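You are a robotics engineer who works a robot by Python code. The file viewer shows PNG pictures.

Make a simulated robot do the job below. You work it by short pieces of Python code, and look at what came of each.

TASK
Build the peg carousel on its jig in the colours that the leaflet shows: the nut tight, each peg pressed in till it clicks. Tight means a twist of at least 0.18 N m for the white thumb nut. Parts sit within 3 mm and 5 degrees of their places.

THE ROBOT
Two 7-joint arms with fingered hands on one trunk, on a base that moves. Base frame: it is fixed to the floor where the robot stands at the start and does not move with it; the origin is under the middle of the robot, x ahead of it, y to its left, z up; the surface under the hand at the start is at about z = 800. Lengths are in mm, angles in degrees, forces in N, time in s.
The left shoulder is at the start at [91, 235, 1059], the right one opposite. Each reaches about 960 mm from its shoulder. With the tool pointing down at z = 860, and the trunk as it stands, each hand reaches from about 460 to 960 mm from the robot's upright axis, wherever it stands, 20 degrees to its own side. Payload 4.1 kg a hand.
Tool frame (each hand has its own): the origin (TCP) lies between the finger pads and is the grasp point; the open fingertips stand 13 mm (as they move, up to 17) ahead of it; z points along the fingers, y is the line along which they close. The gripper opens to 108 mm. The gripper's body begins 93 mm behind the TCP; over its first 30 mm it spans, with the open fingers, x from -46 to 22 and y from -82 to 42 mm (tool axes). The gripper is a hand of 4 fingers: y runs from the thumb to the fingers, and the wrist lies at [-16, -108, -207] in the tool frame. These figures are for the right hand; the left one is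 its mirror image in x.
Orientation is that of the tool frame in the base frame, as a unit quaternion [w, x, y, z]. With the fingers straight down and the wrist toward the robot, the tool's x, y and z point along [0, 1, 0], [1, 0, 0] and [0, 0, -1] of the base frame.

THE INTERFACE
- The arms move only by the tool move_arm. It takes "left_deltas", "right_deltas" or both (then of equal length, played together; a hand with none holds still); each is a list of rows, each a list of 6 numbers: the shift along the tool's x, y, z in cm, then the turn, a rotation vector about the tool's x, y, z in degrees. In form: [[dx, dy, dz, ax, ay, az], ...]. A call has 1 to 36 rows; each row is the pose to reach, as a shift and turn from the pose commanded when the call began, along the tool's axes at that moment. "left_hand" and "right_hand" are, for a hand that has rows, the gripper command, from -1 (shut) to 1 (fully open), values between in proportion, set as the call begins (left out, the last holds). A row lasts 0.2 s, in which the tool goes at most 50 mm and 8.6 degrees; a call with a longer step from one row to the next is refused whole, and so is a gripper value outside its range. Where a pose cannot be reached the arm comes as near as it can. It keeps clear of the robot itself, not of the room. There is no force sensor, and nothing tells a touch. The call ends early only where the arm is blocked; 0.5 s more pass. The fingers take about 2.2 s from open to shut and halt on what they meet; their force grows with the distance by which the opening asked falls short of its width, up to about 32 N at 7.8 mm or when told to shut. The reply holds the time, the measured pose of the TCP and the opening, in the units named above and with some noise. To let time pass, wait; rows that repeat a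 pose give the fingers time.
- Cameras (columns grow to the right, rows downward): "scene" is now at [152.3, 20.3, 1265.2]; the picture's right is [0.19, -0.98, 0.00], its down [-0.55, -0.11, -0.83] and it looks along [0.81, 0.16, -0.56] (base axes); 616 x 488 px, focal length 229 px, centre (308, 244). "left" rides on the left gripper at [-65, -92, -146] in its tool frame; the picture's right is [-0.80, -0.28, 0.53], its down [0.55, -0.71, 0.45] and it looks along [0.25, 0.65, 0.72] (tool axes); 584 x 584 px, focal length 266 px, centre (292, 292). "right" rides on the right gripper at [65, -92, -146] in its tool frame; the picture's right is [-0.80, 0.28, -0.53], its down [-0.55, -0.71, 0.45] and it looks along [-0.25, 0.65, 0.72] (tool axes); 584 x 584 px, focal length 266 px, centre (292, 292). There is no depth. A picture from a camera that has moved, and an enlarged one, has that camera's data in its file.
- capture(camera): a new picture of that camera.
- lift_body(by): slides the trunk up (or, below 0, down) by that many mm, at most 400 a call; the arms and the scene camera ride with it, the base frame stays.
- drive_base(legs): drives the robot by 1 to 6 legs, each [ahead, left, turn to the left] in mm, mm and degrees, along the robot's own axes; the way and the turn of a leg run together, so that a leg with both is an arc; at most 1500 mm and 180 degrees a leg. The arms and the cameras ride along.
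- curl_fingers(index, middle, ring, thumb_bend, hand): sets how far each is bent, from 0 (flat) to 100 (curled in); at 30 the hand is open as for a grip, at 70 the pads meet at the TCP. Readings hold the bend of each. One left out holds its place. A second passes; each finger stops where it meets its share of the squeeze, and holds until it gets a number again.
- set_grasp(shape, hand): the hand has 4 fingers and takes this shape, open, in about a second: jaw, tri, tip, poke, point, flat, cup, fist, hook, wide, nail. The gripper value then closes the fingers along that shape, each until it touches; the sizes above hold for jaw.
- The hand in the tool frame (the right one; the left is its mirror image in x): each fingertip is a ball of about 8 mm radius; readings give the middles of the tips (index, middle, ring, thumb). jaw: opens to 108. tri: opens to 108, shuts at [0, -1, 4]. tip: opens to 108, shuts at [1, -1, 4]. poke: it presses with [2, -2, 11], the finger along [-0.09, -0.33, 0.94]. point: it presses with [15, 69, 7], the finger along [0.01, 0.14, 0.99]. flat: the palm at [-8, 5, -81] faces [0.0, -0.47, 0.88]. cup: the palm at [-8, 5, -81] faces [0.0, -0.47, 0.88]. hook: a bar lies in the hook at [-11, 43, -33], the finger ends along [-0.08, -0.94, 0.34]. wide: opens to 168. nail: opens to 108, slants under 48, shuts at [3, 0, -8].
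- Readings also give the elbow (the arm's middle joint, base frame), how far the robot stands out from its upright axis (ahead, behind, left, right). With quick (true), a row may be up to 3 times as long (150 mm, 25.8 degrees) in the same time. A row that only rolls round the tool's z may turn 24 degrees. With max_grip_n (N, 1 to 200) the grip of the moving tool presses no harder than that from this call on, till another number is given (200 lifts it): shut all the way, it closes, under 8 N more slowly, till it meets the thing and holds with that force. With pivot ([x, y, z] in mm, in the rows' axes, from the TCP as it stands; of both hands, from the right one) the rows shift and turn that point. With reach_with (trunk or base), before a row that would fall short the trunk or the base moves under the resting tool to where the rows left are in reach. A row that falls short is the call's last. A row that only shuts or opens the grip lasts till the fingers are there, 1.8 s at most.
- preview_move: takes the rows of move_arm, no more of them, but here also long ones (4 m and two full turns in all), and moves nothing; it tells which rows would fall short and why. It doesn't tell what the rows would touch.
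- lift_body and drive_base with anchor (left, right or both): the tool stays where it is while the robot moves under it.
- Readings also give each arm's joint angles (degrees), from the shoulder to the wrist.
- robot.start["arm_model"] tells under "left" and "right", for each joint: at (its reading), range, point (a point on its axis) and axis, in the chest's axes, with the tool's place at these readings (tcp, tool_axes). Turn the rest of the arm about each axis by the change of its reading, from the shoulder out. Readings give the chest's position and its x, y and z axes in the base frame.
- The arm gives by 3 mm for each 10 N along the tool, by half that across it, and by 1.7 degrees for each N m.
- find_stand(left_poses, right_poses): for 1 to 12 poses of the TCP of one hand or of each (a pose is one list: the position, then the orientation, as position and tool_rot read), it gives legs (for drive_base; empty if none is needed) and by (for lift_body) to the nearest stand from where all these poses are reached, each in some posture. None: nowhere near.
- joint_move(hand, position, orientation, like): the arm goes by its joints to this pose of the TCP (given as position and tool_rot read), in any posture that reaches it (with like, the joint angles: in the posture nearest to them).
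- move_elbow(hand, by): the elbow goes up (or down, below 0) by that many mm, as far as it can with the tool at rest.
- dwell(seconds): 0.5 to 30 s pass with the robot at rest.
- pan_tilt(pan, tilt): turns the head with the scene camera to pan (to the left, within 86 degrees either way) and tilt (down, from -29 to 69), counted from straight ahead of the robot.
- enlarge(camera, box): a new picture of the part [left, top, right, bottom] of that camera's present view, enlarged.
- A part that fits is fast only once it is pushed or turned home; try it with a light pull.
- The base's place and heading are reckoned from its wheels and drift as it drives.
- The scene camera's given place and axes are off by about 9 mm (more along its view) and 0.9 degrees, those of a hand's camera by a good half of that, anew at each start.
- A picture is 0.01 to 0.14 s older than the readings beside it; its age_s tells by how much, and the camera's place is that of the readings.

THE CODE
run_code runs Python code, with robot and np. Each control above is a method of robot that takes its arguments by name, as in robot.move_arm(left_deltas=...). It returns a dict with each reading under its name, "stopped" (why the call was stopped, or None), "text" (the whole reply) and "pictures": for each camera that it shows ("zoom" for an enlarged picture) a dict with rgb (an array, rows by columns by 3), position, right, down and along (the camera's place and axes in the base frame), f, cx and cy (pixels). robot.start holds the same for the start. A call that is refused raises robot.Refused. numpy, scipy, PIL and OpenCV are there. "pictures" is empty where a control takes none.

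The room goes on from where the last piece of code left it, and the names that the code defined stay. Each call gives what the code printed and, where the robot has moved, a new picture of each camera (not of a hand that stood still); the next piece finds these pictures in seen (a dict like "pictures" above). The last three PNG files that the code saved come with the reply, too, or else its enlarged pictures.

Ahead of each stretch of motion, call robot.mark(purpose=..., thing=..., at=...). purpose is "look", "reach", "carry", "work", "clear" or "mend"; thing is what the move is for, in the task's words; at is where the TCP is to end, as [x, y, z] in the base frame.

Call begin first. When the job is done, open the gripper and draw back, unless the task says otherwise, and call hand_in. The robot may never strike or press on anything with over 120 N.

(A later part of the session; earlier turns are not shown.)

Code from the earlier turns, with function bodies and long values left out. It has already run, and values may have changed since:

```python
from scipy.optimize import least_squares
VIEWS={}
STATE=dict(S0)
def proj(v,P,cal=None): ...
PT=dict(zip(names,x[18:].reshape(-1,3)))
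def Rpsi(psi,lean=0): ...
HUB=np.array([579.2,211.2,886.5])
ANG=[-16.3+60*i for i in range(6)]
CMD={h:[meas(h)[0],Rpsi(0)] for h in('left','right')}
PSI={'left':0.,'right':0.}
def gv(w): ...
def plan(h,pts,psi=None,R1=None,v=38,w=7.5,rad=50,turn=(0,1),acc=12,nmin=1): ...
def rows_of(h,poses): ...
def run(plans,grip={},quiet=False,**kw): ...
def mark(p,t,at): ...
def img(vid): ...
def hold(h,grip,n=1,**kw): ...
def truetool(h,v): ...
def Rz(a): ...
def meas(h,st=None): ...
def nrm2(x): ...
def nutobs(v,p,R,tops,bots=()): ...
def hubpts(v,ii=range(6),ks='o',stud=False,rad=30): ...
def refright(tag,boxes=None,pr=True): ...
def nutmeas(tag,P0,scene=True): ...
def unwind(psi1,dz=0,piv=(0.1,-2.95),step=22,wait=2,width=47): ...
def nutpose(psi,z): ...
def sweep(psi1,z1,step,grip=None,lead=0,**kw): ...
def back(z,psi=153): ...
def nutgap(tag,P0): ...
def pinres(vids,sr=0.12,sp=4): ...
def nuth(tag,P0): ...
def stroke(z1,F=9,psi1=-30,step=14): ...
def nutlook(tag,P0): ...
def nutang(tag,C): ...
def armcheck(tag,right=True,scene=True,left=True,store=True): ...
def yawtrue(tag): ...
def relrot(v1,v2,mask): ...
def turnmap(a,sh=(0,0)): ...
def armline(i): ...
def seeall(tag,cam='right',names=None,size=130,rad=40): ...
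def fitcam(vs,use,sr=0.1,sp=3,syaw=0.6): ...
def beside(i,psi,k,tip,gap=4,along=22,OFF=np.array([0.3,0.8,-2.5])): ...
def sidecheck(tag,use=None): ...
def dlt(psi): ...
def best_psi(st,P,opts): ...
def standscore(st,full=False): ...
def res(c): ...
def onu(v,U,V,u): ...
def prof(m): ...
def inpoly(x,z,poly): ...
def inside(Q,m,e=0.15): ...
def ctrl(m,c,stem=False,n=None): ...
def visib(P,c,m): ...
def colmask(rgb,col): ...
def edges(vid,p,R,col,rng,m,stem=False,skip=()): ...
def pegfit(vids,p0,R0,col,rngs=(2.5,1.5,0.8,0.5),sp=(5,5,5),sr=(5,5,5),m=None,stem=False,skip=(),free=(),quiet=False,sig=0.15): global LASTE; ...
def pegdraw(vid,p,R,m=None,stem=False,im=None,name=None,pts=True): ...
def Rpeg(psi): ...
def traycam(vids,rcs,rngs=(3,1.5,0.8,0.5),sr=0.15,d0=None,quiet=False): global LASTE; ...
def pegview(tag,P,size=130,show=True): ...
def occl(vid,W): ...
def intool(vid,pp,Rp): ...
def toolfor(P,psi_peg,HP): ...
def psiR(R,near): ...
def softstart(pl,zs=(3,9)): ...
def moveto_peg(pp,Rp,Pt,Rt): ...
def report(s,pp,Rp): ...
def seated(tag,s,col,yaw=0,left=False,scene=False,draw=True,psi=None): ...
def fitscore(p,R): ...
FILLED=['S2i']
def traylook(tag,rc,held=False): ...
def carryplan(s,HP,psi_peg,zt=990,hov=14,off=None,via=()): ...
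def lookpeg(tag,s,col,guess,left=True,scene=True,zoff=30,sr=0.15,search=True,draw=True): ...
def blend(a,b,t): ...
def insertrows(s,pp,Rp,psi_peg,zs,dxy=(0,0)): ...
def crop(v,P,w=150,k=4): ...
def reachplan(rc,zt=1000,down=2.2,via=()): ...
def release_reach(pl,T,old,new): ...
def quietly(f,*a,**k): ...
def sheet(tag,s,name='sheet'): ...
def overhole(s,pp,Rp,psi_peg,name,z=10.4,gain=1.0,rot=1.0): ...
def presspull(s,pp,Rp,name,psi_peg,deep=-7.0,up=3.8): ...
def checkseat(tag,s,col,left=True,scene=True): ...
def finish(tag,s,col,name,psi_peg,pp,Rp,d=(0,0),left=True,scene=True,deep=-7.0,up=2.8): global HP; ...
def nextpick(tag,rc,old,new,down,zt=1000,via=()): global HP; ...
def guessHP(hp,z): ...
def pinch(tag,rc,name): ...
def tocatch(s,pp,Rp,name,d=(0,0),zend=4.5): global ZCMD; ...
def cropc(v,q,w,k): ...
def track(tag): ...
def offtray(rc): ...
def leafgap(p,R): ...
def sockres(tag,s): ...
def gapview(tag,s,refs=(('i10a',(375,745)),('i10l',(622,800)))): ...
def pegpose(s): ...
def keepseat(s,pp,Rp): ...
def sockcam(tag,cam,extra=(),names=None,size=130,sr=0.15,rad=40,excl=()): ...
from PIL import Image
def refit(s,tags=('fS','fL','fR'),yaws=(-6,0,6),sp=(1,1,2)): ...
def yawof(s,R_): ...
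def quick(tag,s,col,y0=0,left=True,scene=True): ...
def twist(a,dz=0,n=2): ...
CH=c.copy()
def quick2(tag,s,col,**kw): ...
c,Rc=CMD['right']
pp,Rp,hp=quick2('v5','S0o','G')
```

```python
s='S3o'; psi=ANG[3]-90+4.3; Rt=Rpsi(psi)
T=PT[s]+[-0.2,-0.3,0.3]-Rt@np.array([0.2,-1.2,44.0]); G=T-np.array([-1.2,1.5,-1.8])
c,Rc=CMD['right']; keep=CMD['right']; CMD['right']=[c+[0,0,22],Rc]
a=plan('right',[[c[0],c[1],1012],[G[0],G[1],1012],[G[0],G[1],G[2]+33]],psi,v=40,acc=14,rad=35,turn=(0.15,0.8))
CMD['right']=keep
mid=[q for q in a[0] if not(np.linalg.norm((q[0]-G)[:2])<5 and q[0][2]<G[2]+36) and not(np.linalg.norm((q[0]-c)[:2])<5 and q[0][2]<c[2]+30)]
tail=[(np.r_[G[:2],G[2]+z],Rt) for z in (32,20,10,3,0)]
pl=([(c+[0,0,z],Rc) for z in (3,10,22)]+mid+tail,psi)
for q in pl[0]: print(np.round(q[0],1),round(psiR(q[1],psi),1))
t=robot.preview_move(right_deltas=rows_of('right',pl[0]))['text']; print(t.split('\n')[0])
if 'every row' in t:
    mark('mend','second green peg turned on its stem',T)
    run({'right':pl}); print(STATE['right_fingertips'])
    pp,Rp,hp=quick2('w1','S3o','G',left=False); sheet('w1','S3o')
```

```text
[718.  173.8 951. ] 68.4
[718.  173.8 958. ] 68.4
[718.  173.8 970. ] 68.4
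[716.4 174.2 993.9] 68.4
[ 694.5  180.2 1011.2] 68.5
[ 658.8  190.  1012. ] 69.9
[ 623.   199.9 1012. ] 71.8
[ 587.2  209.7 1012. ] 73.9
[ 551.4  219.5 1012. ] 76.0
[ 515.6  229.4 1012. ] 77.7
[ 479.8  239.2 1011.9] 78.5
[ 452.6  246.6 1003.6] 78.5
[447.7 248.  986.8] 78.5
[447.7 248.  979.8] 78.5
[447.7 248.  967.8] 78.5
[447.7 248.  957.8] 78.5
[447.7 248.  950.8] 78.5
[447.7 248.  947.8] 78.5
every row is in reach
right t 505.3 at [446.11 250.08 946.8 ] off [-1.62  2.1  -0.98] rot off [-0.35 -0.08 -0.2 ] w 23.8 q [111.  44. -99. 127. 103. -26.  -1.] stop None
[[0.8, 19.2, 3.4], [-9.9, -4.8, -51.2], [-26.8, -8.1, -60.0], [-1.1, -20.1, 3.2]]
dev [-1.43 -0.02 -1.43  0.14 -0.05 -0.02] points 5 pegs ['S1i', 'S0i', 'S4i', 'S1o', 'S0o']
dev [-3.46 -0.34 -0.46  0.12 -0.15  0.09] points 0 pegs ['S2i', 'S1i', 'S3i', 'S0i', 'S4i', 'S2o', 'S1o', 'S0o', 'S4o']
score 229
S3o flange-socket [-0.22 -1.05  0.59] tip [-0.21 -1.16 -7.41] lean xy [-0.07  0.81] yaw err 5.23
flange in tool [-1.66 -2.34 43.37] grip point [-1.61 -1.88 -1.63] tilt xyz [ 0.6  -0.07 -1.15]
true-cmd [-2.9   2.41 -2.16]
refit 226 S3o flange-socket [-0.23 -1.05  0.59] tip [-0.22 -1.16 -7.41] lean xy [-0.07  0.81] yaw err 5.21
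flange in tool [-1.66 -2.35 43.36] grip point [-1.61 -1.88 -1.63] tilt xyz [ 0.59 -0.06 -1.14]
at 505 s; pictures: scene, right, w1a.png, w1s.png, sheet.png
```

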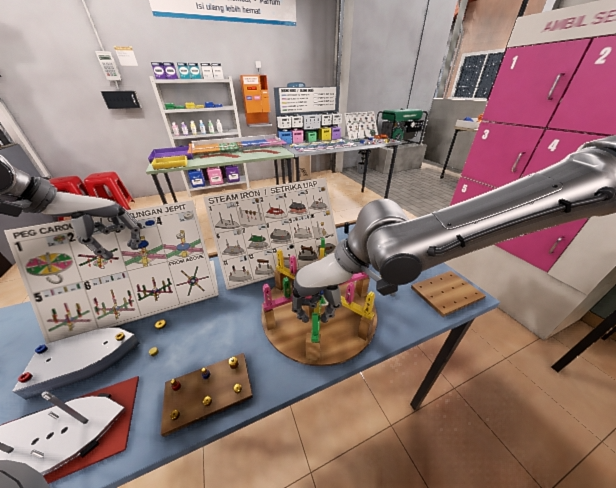

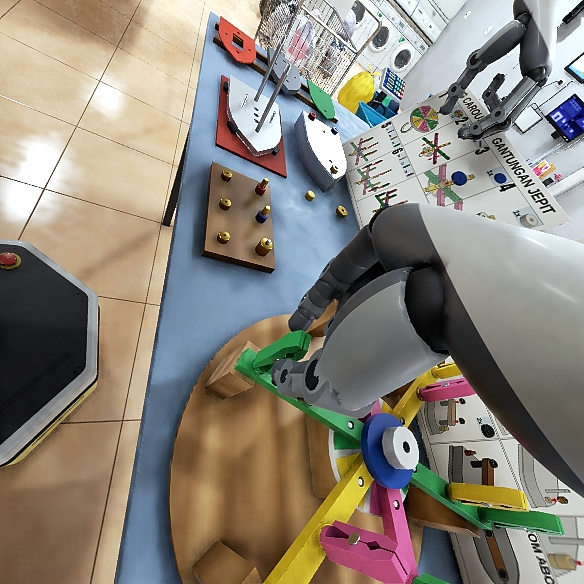

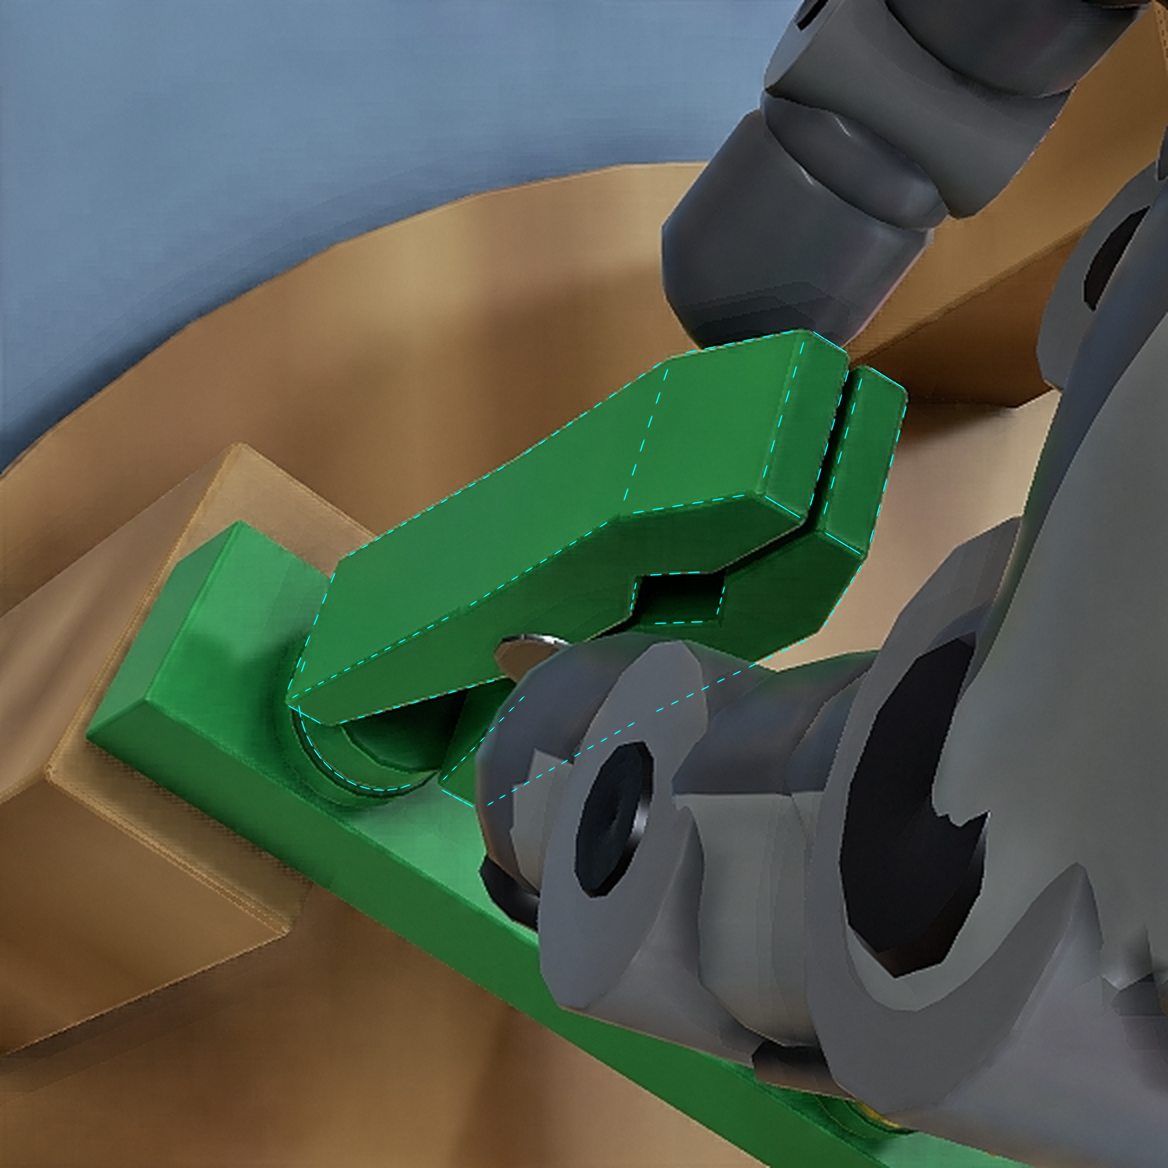

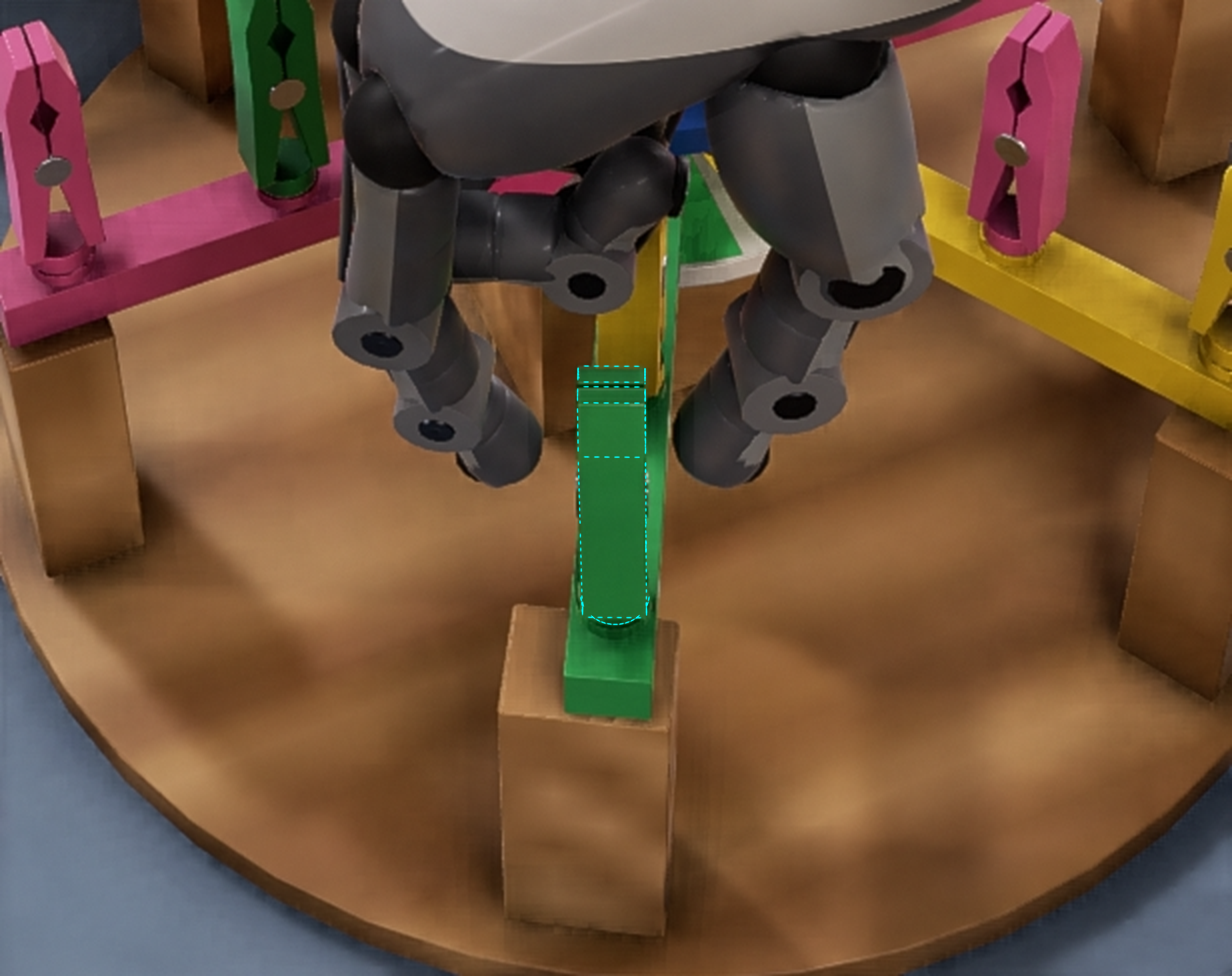

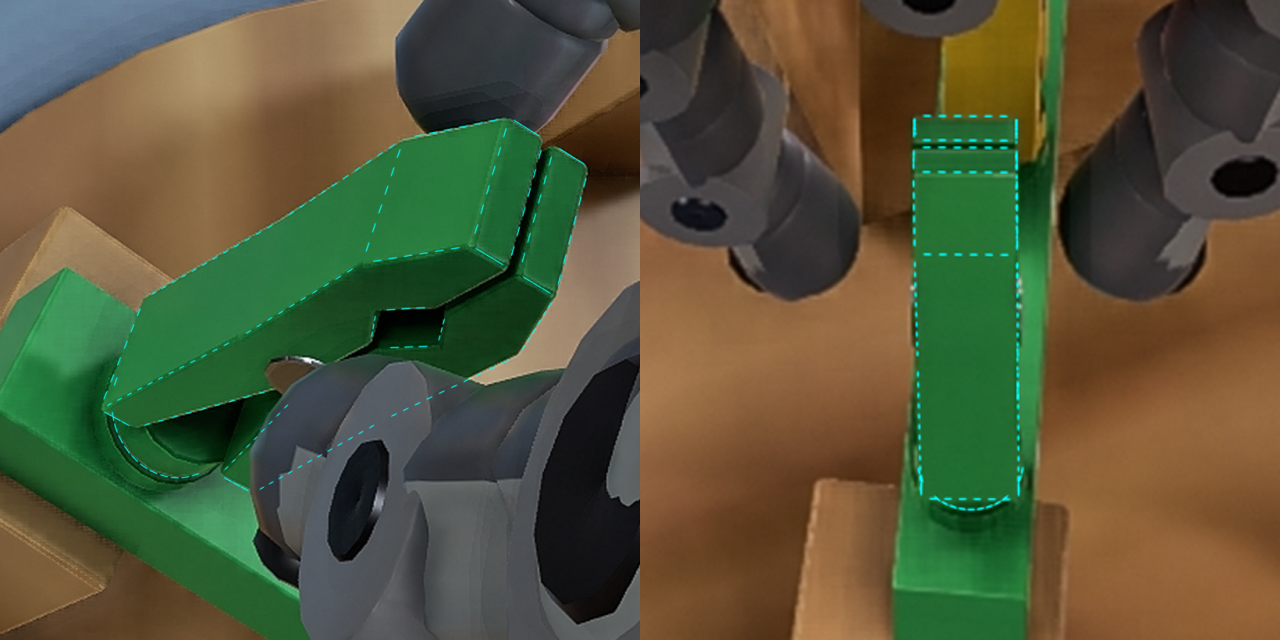

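```python
import types
names=[k for k,v in globals().items() if k[0].isupper() and not isinstance(v,(types.FunctionType,types.ModuleType,type))]
print(names)
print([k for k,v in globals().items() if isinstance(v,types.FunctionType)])
print({k:np.round(v,1).tolist() for k,v in PT.items()})
print(HUB)
```

```text
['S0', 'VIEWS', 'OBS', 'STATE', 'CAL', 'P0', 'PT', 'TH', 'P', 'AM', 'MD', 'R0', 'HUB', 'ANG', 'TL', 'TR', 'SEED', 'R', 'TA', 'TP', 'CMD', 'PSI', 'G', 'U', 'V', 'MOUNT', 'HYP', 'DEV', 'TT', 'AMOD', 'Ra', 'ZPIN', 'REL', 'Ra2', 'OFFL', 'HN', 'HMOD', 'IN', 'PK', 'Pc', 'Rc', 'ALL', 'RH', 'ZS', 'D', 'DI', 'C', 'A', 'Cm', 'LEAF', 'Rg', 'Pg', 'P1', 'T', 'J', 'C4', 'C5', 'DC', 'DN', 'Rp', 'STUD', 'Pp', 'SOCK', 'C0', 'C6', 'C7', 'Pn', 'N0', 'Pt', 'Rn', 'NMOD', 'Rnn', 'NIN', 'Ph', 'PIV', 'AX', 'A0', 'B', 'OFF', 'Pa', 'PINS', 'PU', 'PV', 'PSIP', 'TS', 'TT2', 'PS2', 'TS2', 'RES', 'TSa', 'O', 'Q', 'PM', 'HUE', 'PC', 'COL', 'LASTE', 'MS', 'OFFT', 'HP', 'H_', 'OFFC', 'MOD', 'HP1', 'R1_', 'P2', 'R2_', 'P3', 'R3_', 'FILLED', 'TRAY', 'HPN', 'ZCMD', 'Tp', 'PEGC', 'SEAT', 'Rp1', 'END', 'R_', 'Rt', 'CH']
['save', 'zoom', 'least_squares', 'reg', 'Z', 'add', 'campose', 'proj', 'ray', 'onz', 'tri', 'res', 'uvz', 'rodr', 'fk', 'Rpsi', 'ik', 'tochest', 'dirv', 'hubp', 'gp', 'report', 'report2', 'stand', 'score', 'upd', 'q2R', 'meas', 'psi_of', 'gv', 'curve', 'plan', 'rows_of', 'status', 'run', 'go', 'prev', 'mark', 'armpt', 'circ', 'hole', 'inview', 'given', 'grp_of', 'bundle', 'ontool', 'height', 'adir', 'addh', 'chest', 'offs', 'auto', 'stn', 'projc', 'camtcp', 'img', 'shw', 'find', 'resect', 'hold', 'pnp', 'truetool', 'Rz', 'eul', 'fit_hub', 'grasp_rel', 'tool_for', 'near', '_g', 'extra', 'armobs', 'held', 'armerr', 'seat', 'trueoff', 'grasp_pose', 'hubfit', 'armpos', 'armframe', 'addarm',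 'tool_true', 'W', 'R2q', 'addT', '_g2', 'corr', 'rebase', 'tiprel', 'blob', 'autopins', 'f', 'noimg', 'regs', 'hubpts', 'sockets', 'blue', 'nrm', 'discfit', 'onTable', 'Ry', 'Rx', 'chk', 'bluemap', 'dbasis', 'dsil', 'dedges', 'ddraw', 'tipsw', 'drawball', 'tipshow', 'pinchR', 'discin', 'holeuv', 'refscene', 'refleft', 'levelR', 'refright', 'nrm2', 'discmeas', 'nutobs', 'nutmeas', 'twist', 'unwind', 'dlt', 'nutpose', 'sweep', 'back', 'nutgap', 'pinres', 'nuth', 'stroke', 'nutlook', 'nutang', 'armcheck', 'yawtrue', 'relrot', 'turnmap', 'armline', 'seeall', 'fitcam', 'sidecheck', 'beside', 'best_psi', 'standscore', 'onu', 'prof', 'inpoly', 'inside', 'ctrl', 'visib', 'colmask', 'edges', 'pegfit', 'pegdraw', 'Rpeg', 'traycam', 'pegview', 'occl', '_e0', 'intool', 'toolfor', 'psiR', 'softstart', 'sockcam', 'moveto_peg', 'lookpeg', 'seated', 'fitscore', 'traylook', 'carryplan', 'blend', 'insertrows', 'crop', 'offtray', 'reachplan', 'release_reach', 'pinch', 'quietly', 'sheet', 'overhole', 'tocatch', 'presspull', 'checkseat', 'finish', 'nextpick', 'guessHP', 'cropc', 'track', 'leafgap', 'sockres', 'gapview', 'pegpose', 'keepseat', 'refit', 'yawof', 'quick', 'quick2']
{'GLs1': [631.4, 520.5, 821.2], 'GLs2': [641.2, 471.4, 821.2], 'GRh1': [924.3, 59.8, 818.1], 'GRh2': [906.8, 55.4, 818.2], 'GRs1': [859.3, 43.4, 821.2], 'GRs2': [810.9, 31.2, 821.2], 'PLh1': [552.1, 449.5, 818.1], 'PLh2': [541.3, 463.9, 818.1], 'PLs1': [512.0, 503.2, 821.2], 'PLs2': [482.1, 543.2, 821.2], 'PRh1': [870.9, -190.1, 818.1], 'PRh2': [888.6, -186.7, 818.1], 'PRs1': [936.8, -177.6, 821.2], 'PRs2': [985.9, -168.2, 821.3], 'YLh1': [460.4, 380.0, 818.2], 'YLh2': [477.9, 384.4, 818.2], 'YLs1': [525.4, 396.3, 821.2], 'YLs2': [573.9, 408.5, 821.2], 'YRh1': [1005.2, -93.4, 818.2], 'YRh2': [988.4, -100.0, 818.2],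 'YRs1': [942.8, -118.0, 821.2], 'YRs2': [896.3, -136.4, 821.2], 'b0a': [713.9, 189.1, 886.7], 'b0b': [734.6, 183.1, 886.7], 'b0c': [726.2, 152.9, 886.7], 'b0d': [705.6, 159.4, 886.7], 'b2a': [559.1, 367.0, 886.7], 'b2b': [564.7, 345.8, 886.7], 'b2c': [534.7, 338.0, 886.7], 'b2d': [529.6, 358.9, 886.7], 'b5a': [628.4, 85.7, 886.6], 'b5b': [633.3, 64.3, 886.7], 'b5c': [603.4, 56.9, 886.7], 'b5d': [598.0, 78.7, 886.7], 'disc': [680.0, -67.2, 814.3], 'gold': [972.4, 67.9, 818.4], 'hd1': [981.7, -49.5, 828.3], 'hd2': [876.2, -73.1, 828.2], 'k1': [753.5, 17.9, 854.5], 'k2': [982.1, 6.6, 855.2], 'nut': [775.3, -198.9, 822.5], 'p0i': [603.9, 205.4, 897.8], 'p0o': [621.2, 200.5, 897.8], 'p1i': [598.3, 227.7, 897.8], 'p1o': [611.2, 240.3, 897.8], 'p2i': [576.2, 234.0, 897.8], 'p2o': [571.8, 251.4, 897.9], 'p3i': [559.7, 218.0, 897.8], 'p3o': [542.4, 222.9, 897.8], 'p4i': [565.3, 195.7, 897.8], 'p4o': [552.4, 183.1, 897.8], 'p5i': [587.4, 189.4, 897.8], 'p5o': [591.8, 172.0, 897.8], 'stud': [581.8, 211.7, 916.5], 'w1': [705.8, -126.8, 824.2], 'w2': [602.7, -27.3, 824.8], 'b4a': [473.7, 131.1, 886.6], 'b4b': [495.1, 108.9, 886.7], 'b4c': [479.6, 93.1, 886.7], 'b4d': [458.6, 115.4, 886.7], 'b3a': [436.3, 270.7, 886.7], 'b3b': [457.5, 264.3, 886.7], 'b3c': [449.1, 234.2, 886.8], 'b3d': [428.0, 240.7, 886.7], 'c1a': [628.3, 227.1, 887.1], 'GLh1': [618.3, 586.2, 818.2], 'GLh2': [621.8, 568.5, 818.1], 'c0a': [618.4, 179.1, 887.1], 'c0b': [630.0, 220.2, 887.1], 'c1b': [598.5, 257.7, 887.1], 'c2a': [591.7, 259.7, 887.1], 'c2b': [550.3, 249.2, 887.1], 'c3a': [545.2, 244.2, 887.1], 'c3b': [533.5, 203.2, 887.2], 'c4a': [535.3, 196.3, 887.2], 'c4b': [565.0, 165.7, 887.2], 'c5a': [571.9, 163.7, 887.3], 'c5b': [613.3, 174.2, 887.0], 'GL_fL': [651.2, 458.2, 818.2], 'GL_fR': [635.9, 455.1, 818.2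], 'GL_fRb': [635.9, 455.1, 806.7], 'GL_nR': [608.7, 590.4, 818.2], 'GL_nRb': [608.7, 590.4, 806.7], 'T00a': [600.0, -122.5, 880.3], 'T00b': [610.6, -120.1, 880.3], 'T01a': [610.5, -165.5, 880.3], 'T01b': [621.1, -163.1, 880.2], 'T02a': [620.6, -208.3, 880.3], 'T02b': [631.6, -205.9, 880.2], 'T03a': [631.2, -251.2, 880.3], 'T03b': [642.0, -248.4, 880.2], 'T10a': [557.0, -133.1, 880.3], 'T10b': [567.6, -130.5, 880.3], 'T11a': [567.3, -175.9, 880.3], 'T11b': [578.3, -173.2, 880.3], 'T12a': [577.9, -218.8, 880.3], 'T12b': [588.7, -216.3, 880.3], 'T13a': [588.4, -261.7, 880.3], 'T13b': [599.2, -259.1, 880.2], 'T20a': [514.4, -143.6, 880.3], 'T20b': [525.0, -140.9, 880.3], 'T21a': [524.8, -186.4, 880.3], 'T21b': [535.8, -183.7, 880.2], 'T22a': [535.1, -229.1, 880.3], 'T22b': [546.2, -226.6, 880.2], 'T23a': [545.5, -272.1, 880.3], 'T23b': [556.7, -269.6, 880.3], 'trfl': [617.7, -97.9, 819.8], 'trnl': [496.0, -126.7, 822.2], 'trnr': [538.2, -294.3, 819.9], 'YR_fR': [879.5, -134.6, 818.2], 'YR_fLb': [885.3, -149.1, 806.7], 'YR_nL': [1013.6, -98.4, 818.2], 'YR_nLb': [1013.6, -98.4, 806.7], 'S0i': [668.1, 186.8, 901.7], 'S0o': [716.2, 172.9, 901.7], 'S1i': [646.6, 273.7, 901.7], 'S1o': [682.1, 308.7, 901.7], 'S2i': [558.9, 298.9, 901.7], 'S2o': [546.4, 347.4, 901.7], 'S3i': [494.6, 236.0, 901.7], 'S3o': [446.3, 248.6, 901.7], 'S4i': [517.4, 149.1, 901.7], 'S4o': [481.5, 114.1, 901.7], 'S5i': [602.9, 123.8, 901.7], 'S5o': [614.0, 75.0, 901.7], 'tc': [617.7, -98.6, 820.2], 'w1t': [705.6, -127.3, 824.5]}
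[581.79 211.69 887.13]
at 505 s; pictures: none, as the robot has not moved
```

```python
B={i:np.mean([PT['b%d%s'%(i,c)] for c in 'abcd'],0) for i in (0,2,3,4,5)}
def r_(x): return np.concatenate([B[i][:2]-x[:2]-x[3]*np.array([np.cos(np.radians(x[2]+60*i)),np.sin(np.radians(x[2]+60*i))]) for i in B])
sol=least_squares(r_,[581,211,-16,144]); JC=sol.x; print('jig centre, angle, radius',JC.round(2),'res',sol.fun.round(2))
print('hub',HUB[:2].round(2),'ANG0',round(ANG[0],2))
for s in sorted(FILLED):
    i=int(s[1]); r=90 if s[2]=='i' else 140; u=np.array([np.cos(np.radians(JC[2]+60*i)),np.sin(np.radians(JC[2]+60*i))])
    P=(pp if s=='S3o' else pegpose(s)[0])[:2]; e=P-JC[:2]-r*u
    print(s,'radial %.1f tangential %.1f'%(e@u,e@[-u[1],u[0]]))
```

```text
jig centre, angle, radius [581.38 211.88 -16.31 144.58] res [-0.07 -0.16 -0.14  0.06  0.09 -0.02 -0.07  0.11  0.19  0.  ]
hub [581.79 211.69] ANG0 -15.82
S0i radial 0.3 tangential 0.3
S0o radial 0.2 tangential 0.4
S1i radial 0.1 tangential -0.0
S1o radial -0.1 tangential 0.8
S2i radial -0.2 tangential 1.2
S2o radial -0.6 tangential 2.1
S3i radial -0.1 tangential 1.4
S3o radial -0.1 tangential 3.7
S4i radial -0.3 tangential 1.0
S4o radial -0.1 tangential 1.6
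S5i radial 0.5 tangential -0.2
S5o radial 0.7 tangential -0.9
at 505 s; pictures: none, as the robot has not moved
```

```python
c,Rc=CMD['right']; c2=c+Rc@np.array([-1.9,0,0])
mark('mend','second green peg turned on its stem',c2)
run({'right':([(c2,Rc)],PSI['right'])},{'right':-1},max_grip_n=10); print(STATE['right_fingertips'],STATE.get('right_opening'))
pp,Rp,hp=quick2('w2','S3o','G',left=False); sheet('w2','S3o')
```

```text
right t 506.0 at [448.41 247.87 946.9 ] off [-1.19  0.27 -0.88] rot off [-0.11  0.01 -0.32] w 12.1 q [110.  44. -99. 126. 104. -26.  -1.] stop None
[[1.0, 13.7, 4.7], [-10.4, -4.4, -50.9], [-26.8, -8.1, -60.0], [0.2, -15.3, 3.0]] None
dev [-1.3   1.81 -1.04 -0.02 -0.11  0.02] points 6 pegs ['S1i', 'S0i', 'S4i', 'S1o', 'S0o']
dev [-3.4  -0.45 -0.72  0.12 -0.13  0.09] points 0 pegs ['S2i', 'S1i', 'S3i', 'S0i', 'S4i', 'S2o', 'S1o', 'S0o', 'S4o']
score 219
S3o flange-socket [-0.19 -1.05  0.63] tip [-0.18 -1.15 -7.36] lean xy [-0.06  0.76] yaw err 5.22
flange in tool [ 0.92 -2.18 43.69] grip point [ 0.99 -1.7  -1.31] tilt xyz [ 0.62 -0.08 -1.22]
true-cmd [-2.22  2.04 -1.78]
refit 219 S3o flange-socket [-0.2  -1.05  0.65] tip [-0.19 -1.16 -7.35] lean xy [-0.07  0.75] yaw err 5.24
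flange in tool [ 0.93 -2.19 43.67] grip point [ 1.   -1.71 -1.33] tilt xyz [ 0.61 -0.09 -1.24]
at 506 s; pictures: scene, right, w2a.png, w2s.png, sheet.png
```

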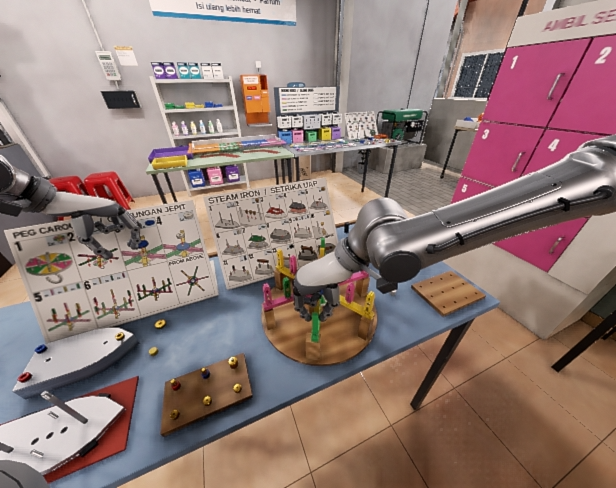

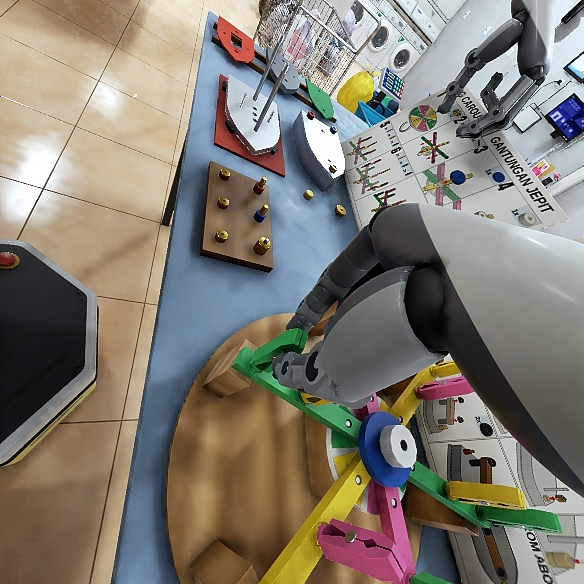

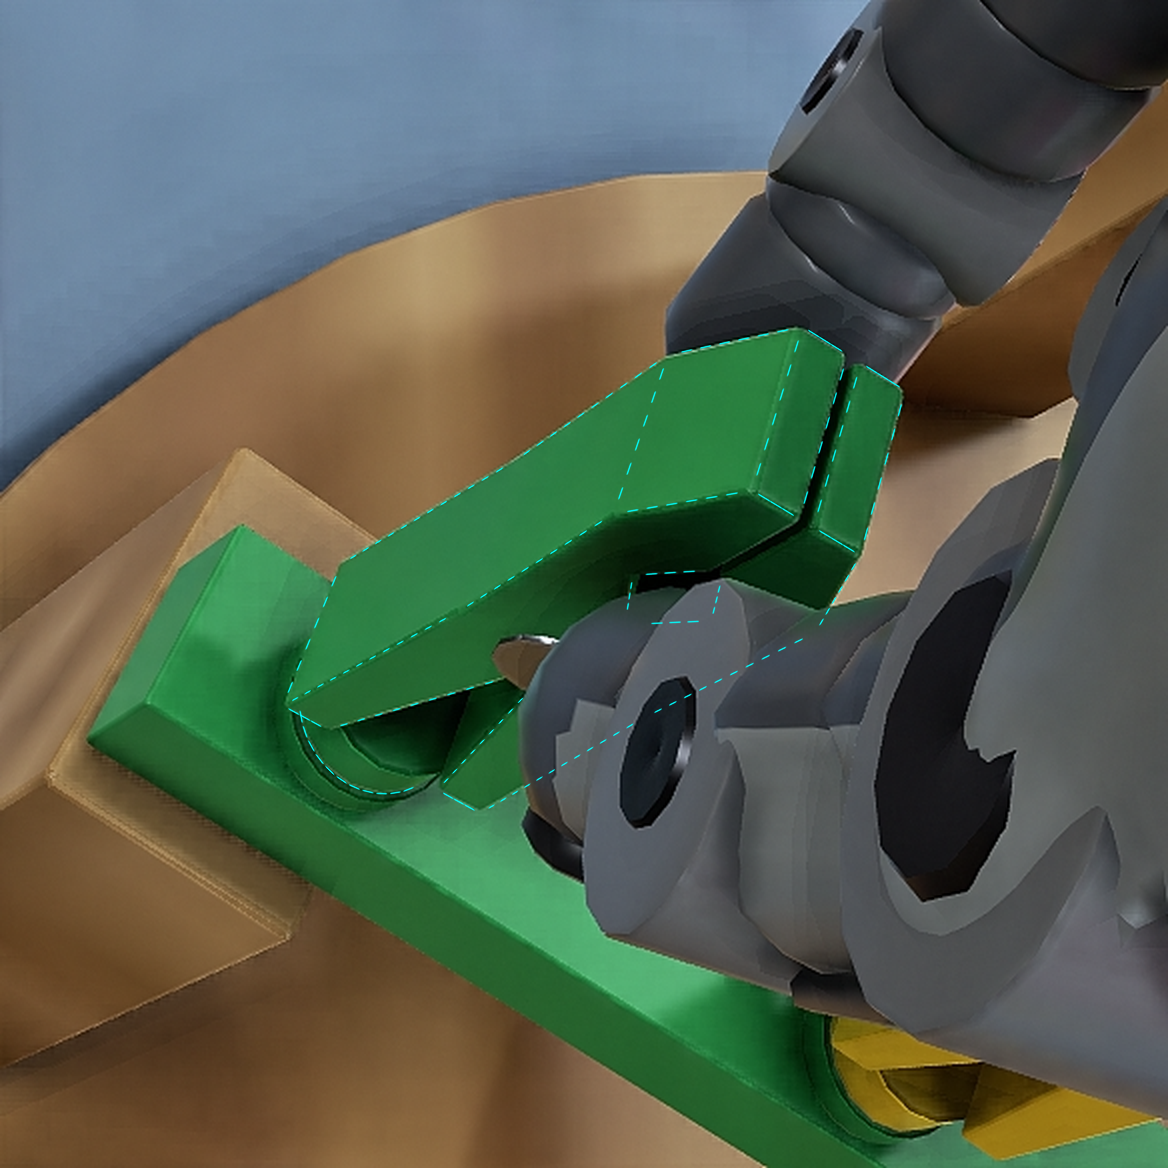

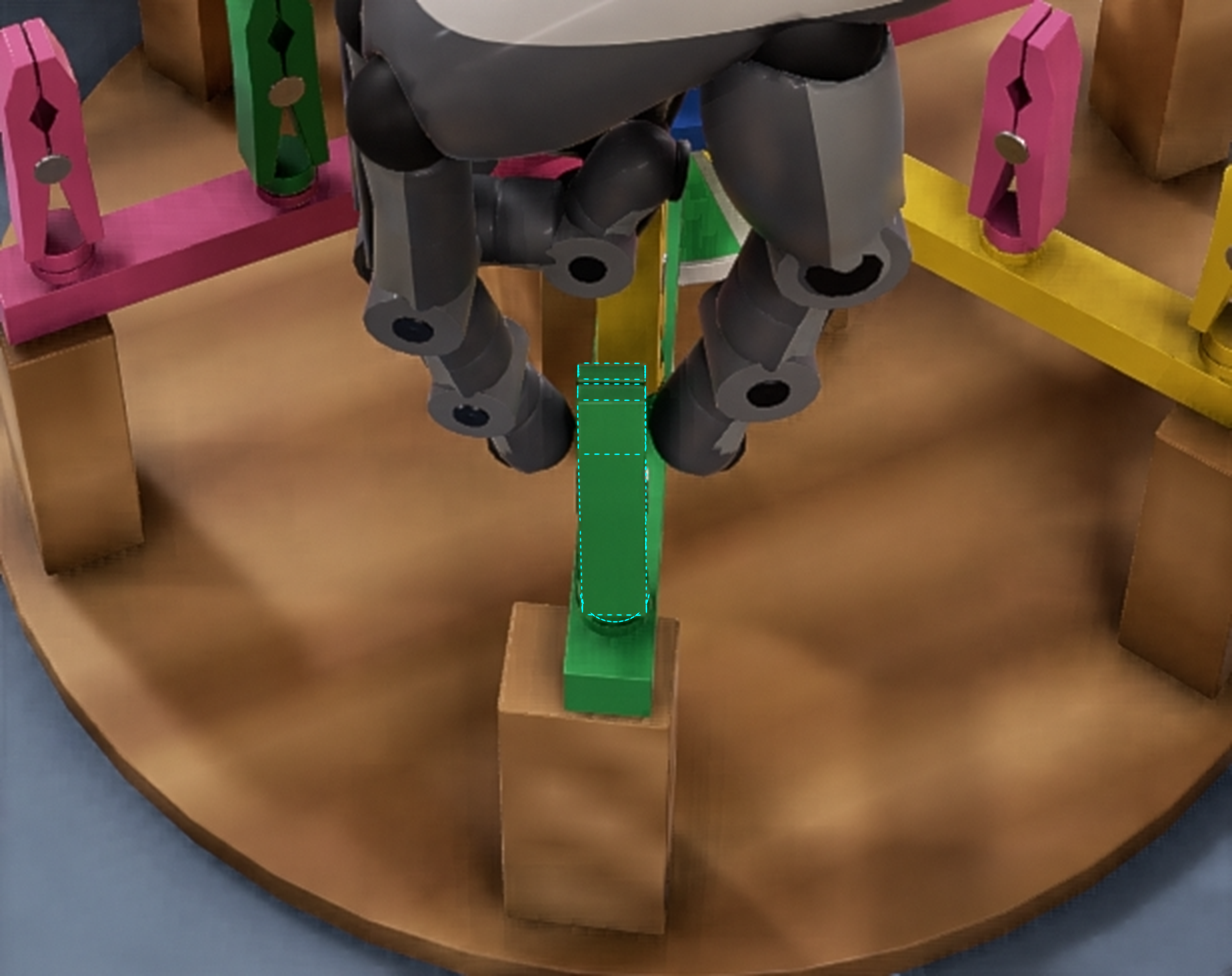

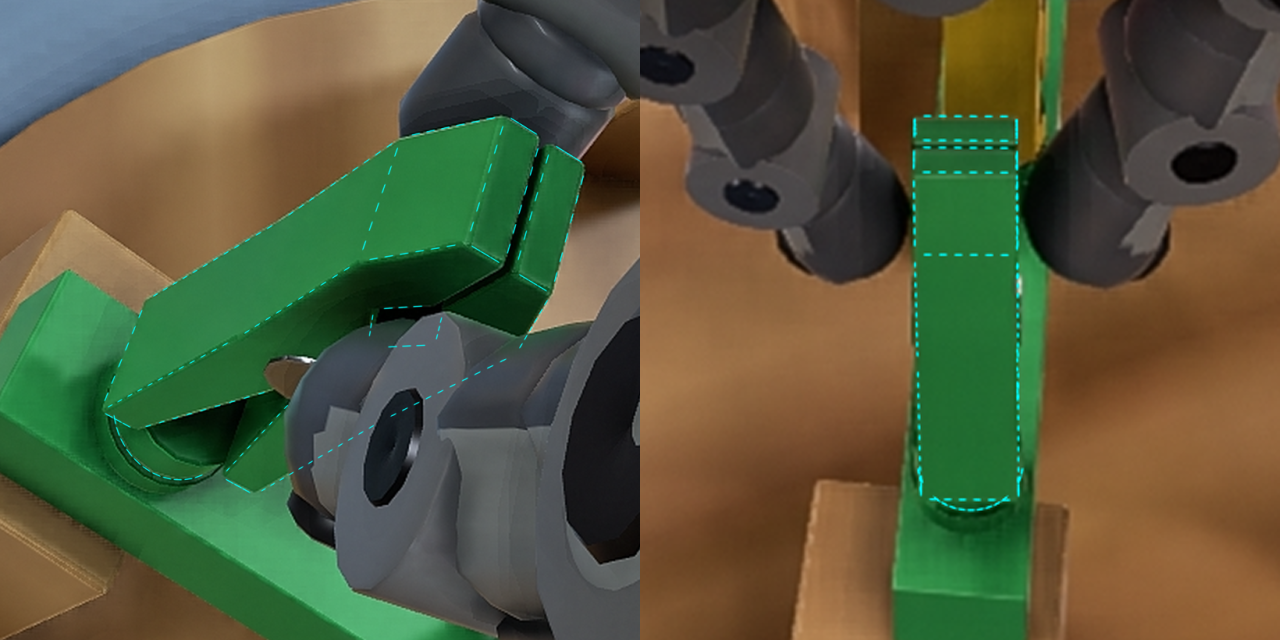

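```python
mark('mend','second green peg turned on its stem',CMD['right'][0])
hold('right',-1,1,max_grip_n=10)
twist(-5.2)
pp,Rp,hp=quick2('w3','S3o','G',left=False); sheet('w3','S3o')
```

```text
right t 506.7 at [448.31 247.77 946.6 ] off [-1.29  0.17 -1.18] rot off [-0.13 -0.1  -0.32] w 9.2 q [110.  44. -99. 126. 104. -26.  -1.] stop None
[[0.6, 9.7, 3.7], [-9.3, -3.4, -54.2], [-26.7, -7.9, -62.9], [-1.6, -13.7, 3.1]] [68.0, 95.0, 97.0, 66.0]
right t 507.6 at [450.11 249.77 946.6 ] off [ 0.43  2.28 -1.18] rot off [-0.21  0.15 -0.09] w 6.5 q [ 114.   44. -104.  128.   95.  -22.   11.] stop None
dev [-2.3  -0.24 -0.67 -0.01 -0.1   0.09] points 4 pegs ['S1i', 'S0i', 'S4i', 'S5i', 'S0o']
dev [-4.15 -1.27 -1.17  0.14 -0.2   0.17] points 0 pegs ['S2i', 'S1i', 'S0i', 'S4i', 'S2o', 'S1o', 'S0o', 'S4o']
score 249
S3o flange-socket [-0.26 -1.01  0.69] tip [-0.31 -1.07 -7.31] lean xy [0.39 0.47] yaw err 1.98
flange in tool [ 1.28 -2.29 43.72] grip point [ 1.08 -2.03 -1.28] tilt xyz [ 0.33  0.26 -2.89]
true-cmd [-1.72  2.14 -1.71]
refit 248 S3o flange-socket [-0.26 -1.01  0.68] tip [-0.31 -1.08 -7.32] lean xy [0.4  0.49] yaw err 1.94
flange in tool [ 1.27 -2.29 43.73] grip point [ 1.07 -2.02 -1.27] tilt xyz [ 0.35  0.27 -2.85]
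at 508 s; pictures: scene, right, w3a.png, w3s.png, sheet.png
```

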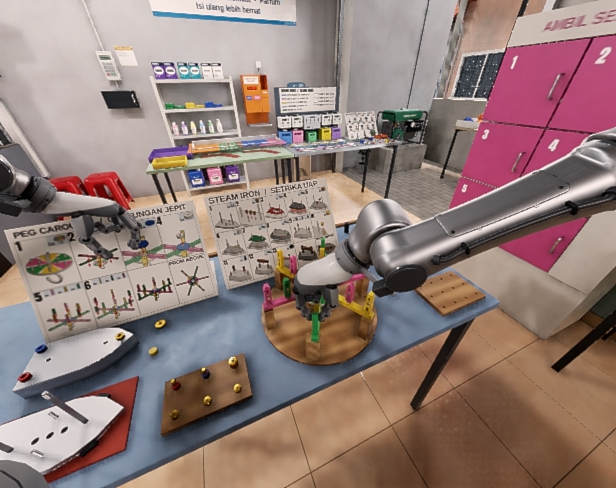

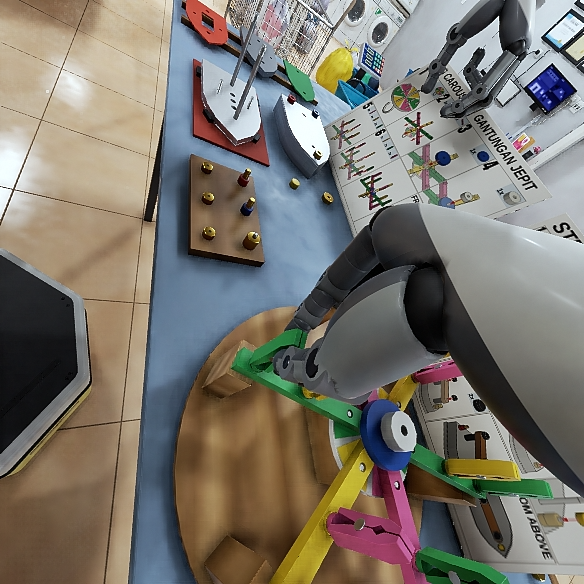

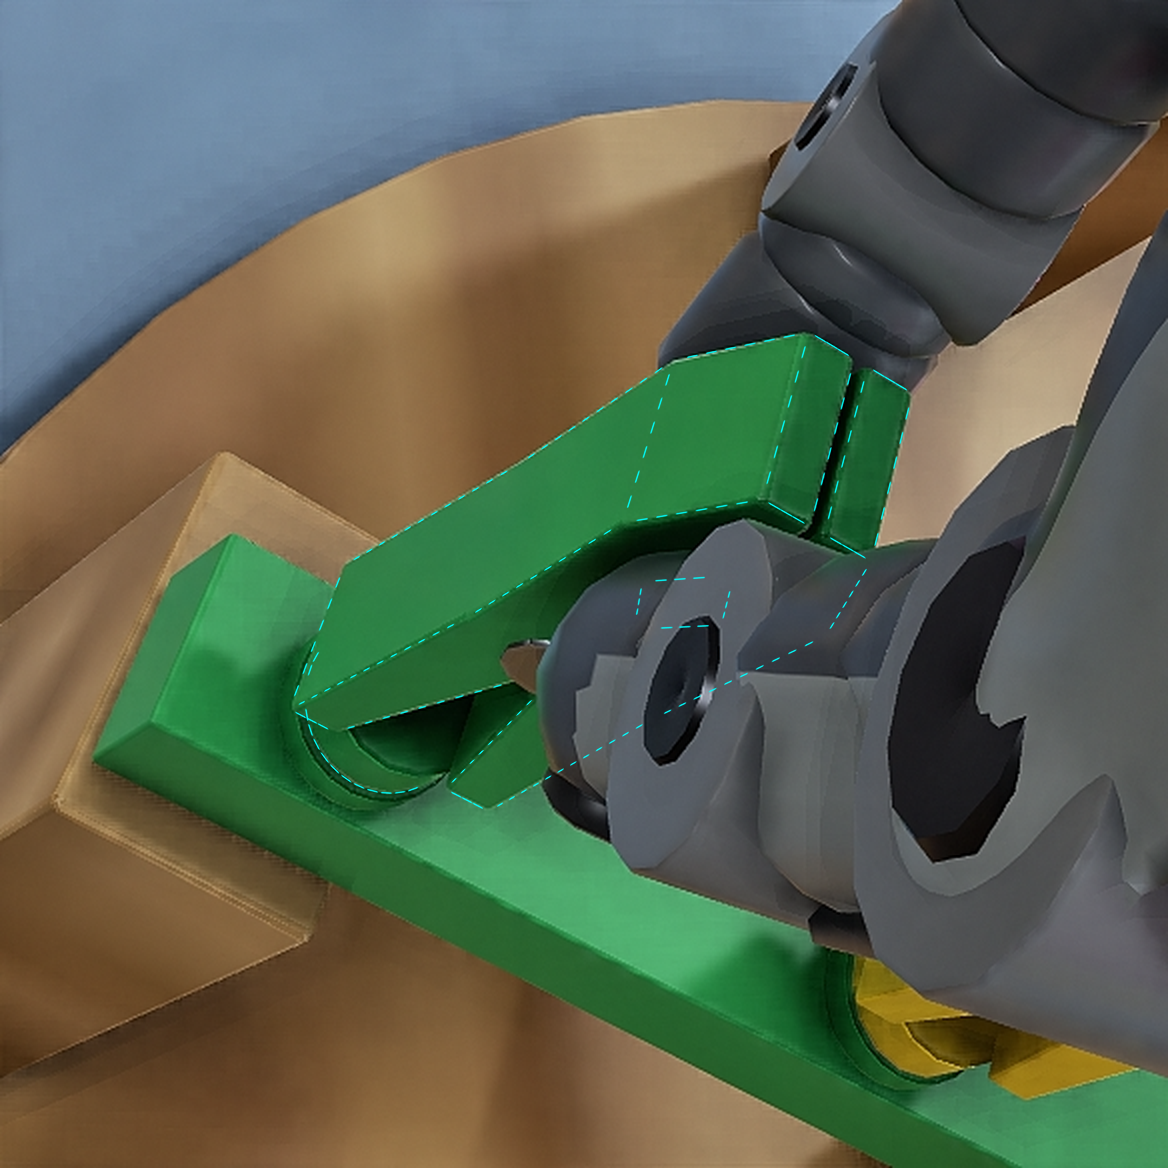

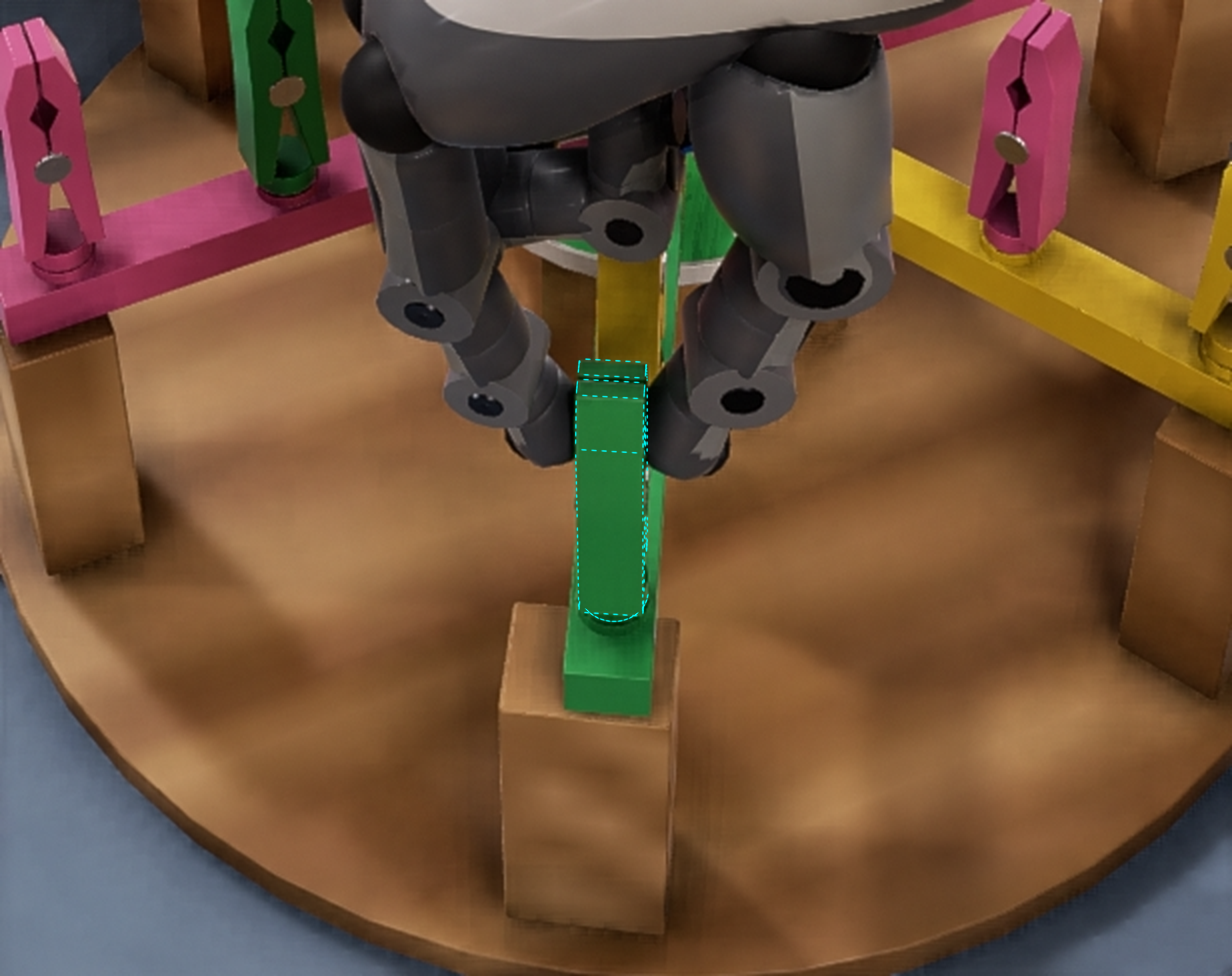

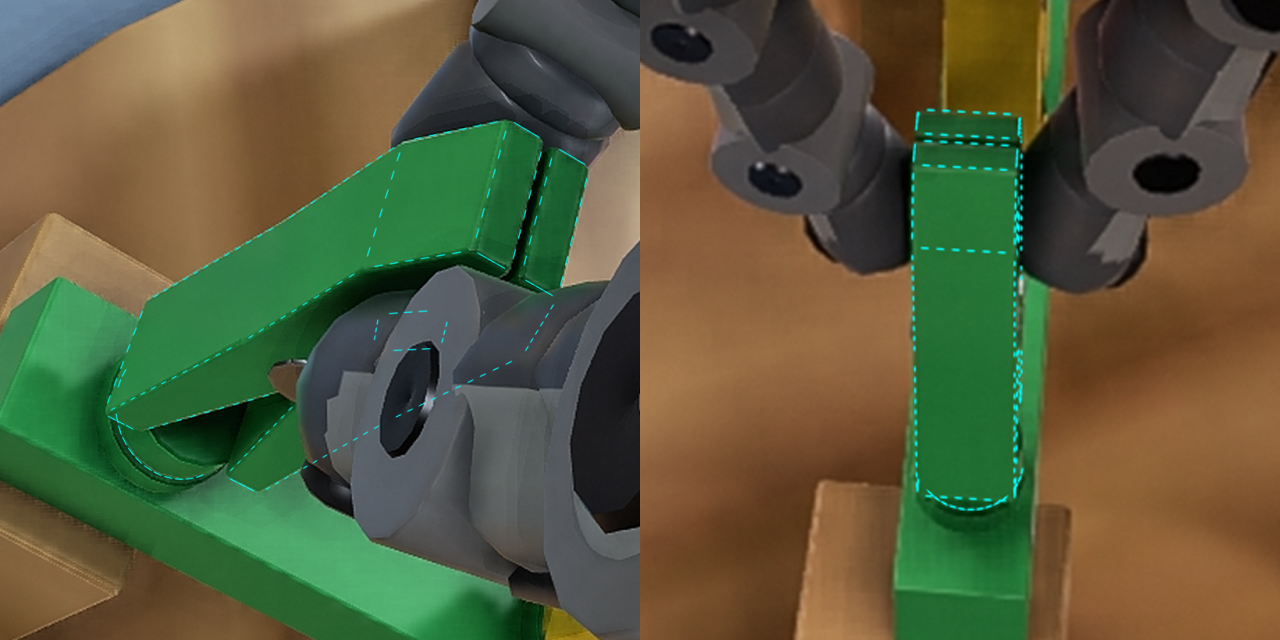

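```python
c,Rc=CMD['right']; CH=c.copy(); u=np.array([0.28,0.96,0]); ax=c+Rc@np.array([1.1,-2.0,0])
def P_(a,sh,dz): return (ax+Rz(a)@(c-ax)+u*sh+[0,0,dz],Rz(a)@Rc)
mark('work','green peg tried with a light pull',c+u*1.6+[0,0,3])
run({'right':([P_(-0.6,0.5,1.8),P_(-1.3,1.6,3.0)],PSI['right']-1.3)})
pp,Rp,hp=quick2('w4','S3o','G',left=False)
def armoff(v):
    """side offset of arm 3's end from the middle of its post, from one scene picture (pixels of the enlarged view)"""
    im=img(v).astype(float); g=(im[...,1]-im[...,0])
    q=proj(v,PT['S3o']+Rz(ANG[3])@np.array([13,0,-9])); y=int(q[1]); row=g[y-4:y+5].mean(0); xs=np.where(row[int(q[0])-120:int(q[0])+120]>5)[0]+int(q[0])-120
    return y,xs.min(),xs.max()
print([armoff(v) for v in ('w1s','w3s','w4s')])
Image.fromarray(np.hstack([img(v)[560:800,440:740] for v in ('w1s','w3s','w4s')])).resize((1800,480),Image.LANCZOS).save('cmp.png')
```

```text
right t 508.5 at [450.12 251.47 949.  ] off [-0.05  2.48 -1.78] rot off [-0.29  0.39 -0.17] w 6.5 q [ 114.   44. -104.  128.   93.  -21.   14.] stop None
dev [-4.   -2.08 -3.15  0.05 -0.56  0.34] points 4 pegs ['S1i', 'S0i', 'S4i', 'S5i', 'S0o']
dev [-8.02 -4.24 -5.34  0.13 -0.63  0.46] points 0 pegs ['S2i', 'S1i', 'S3i', 'S0i', 'S4i', 'S2o', 'S1o', 'S0o', 'S4o']
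score 245
S3o flange-socket [-0.27 -0.85  1.05] tip [-0.21 -0.99 -6.95] lean xy [-0.45  0.99] yaw err 0.52
flange in tool [ 0.55 -2.38 44.07] grip point [ 0.94 -1.88 -0.92] tilt xyz [ 0.65 -0.48 -2.54]
true-cmd [-3.01  1.08 -3.98]
refit 241 S3o flange-socket [-0.27 -0.85  1.06] tip [-0.2  -0.99 -6.94] lean xy [-0.45  0.99] yaw err 0.52
flange in tool [ 0.55 -2.38 44.07] grip point [ 0.94 -1.89 -0.93] tilt xyz [ 0.64 -0.48 -2.54]
[(686, np.int64(564), np.int64(652)), (684, np.int64(563), np.int64(652)), (677, np.int64(565), np.int64(654))]
at 508 s; pictures: scene, w4a.png, w4s.png, cmp.png
```

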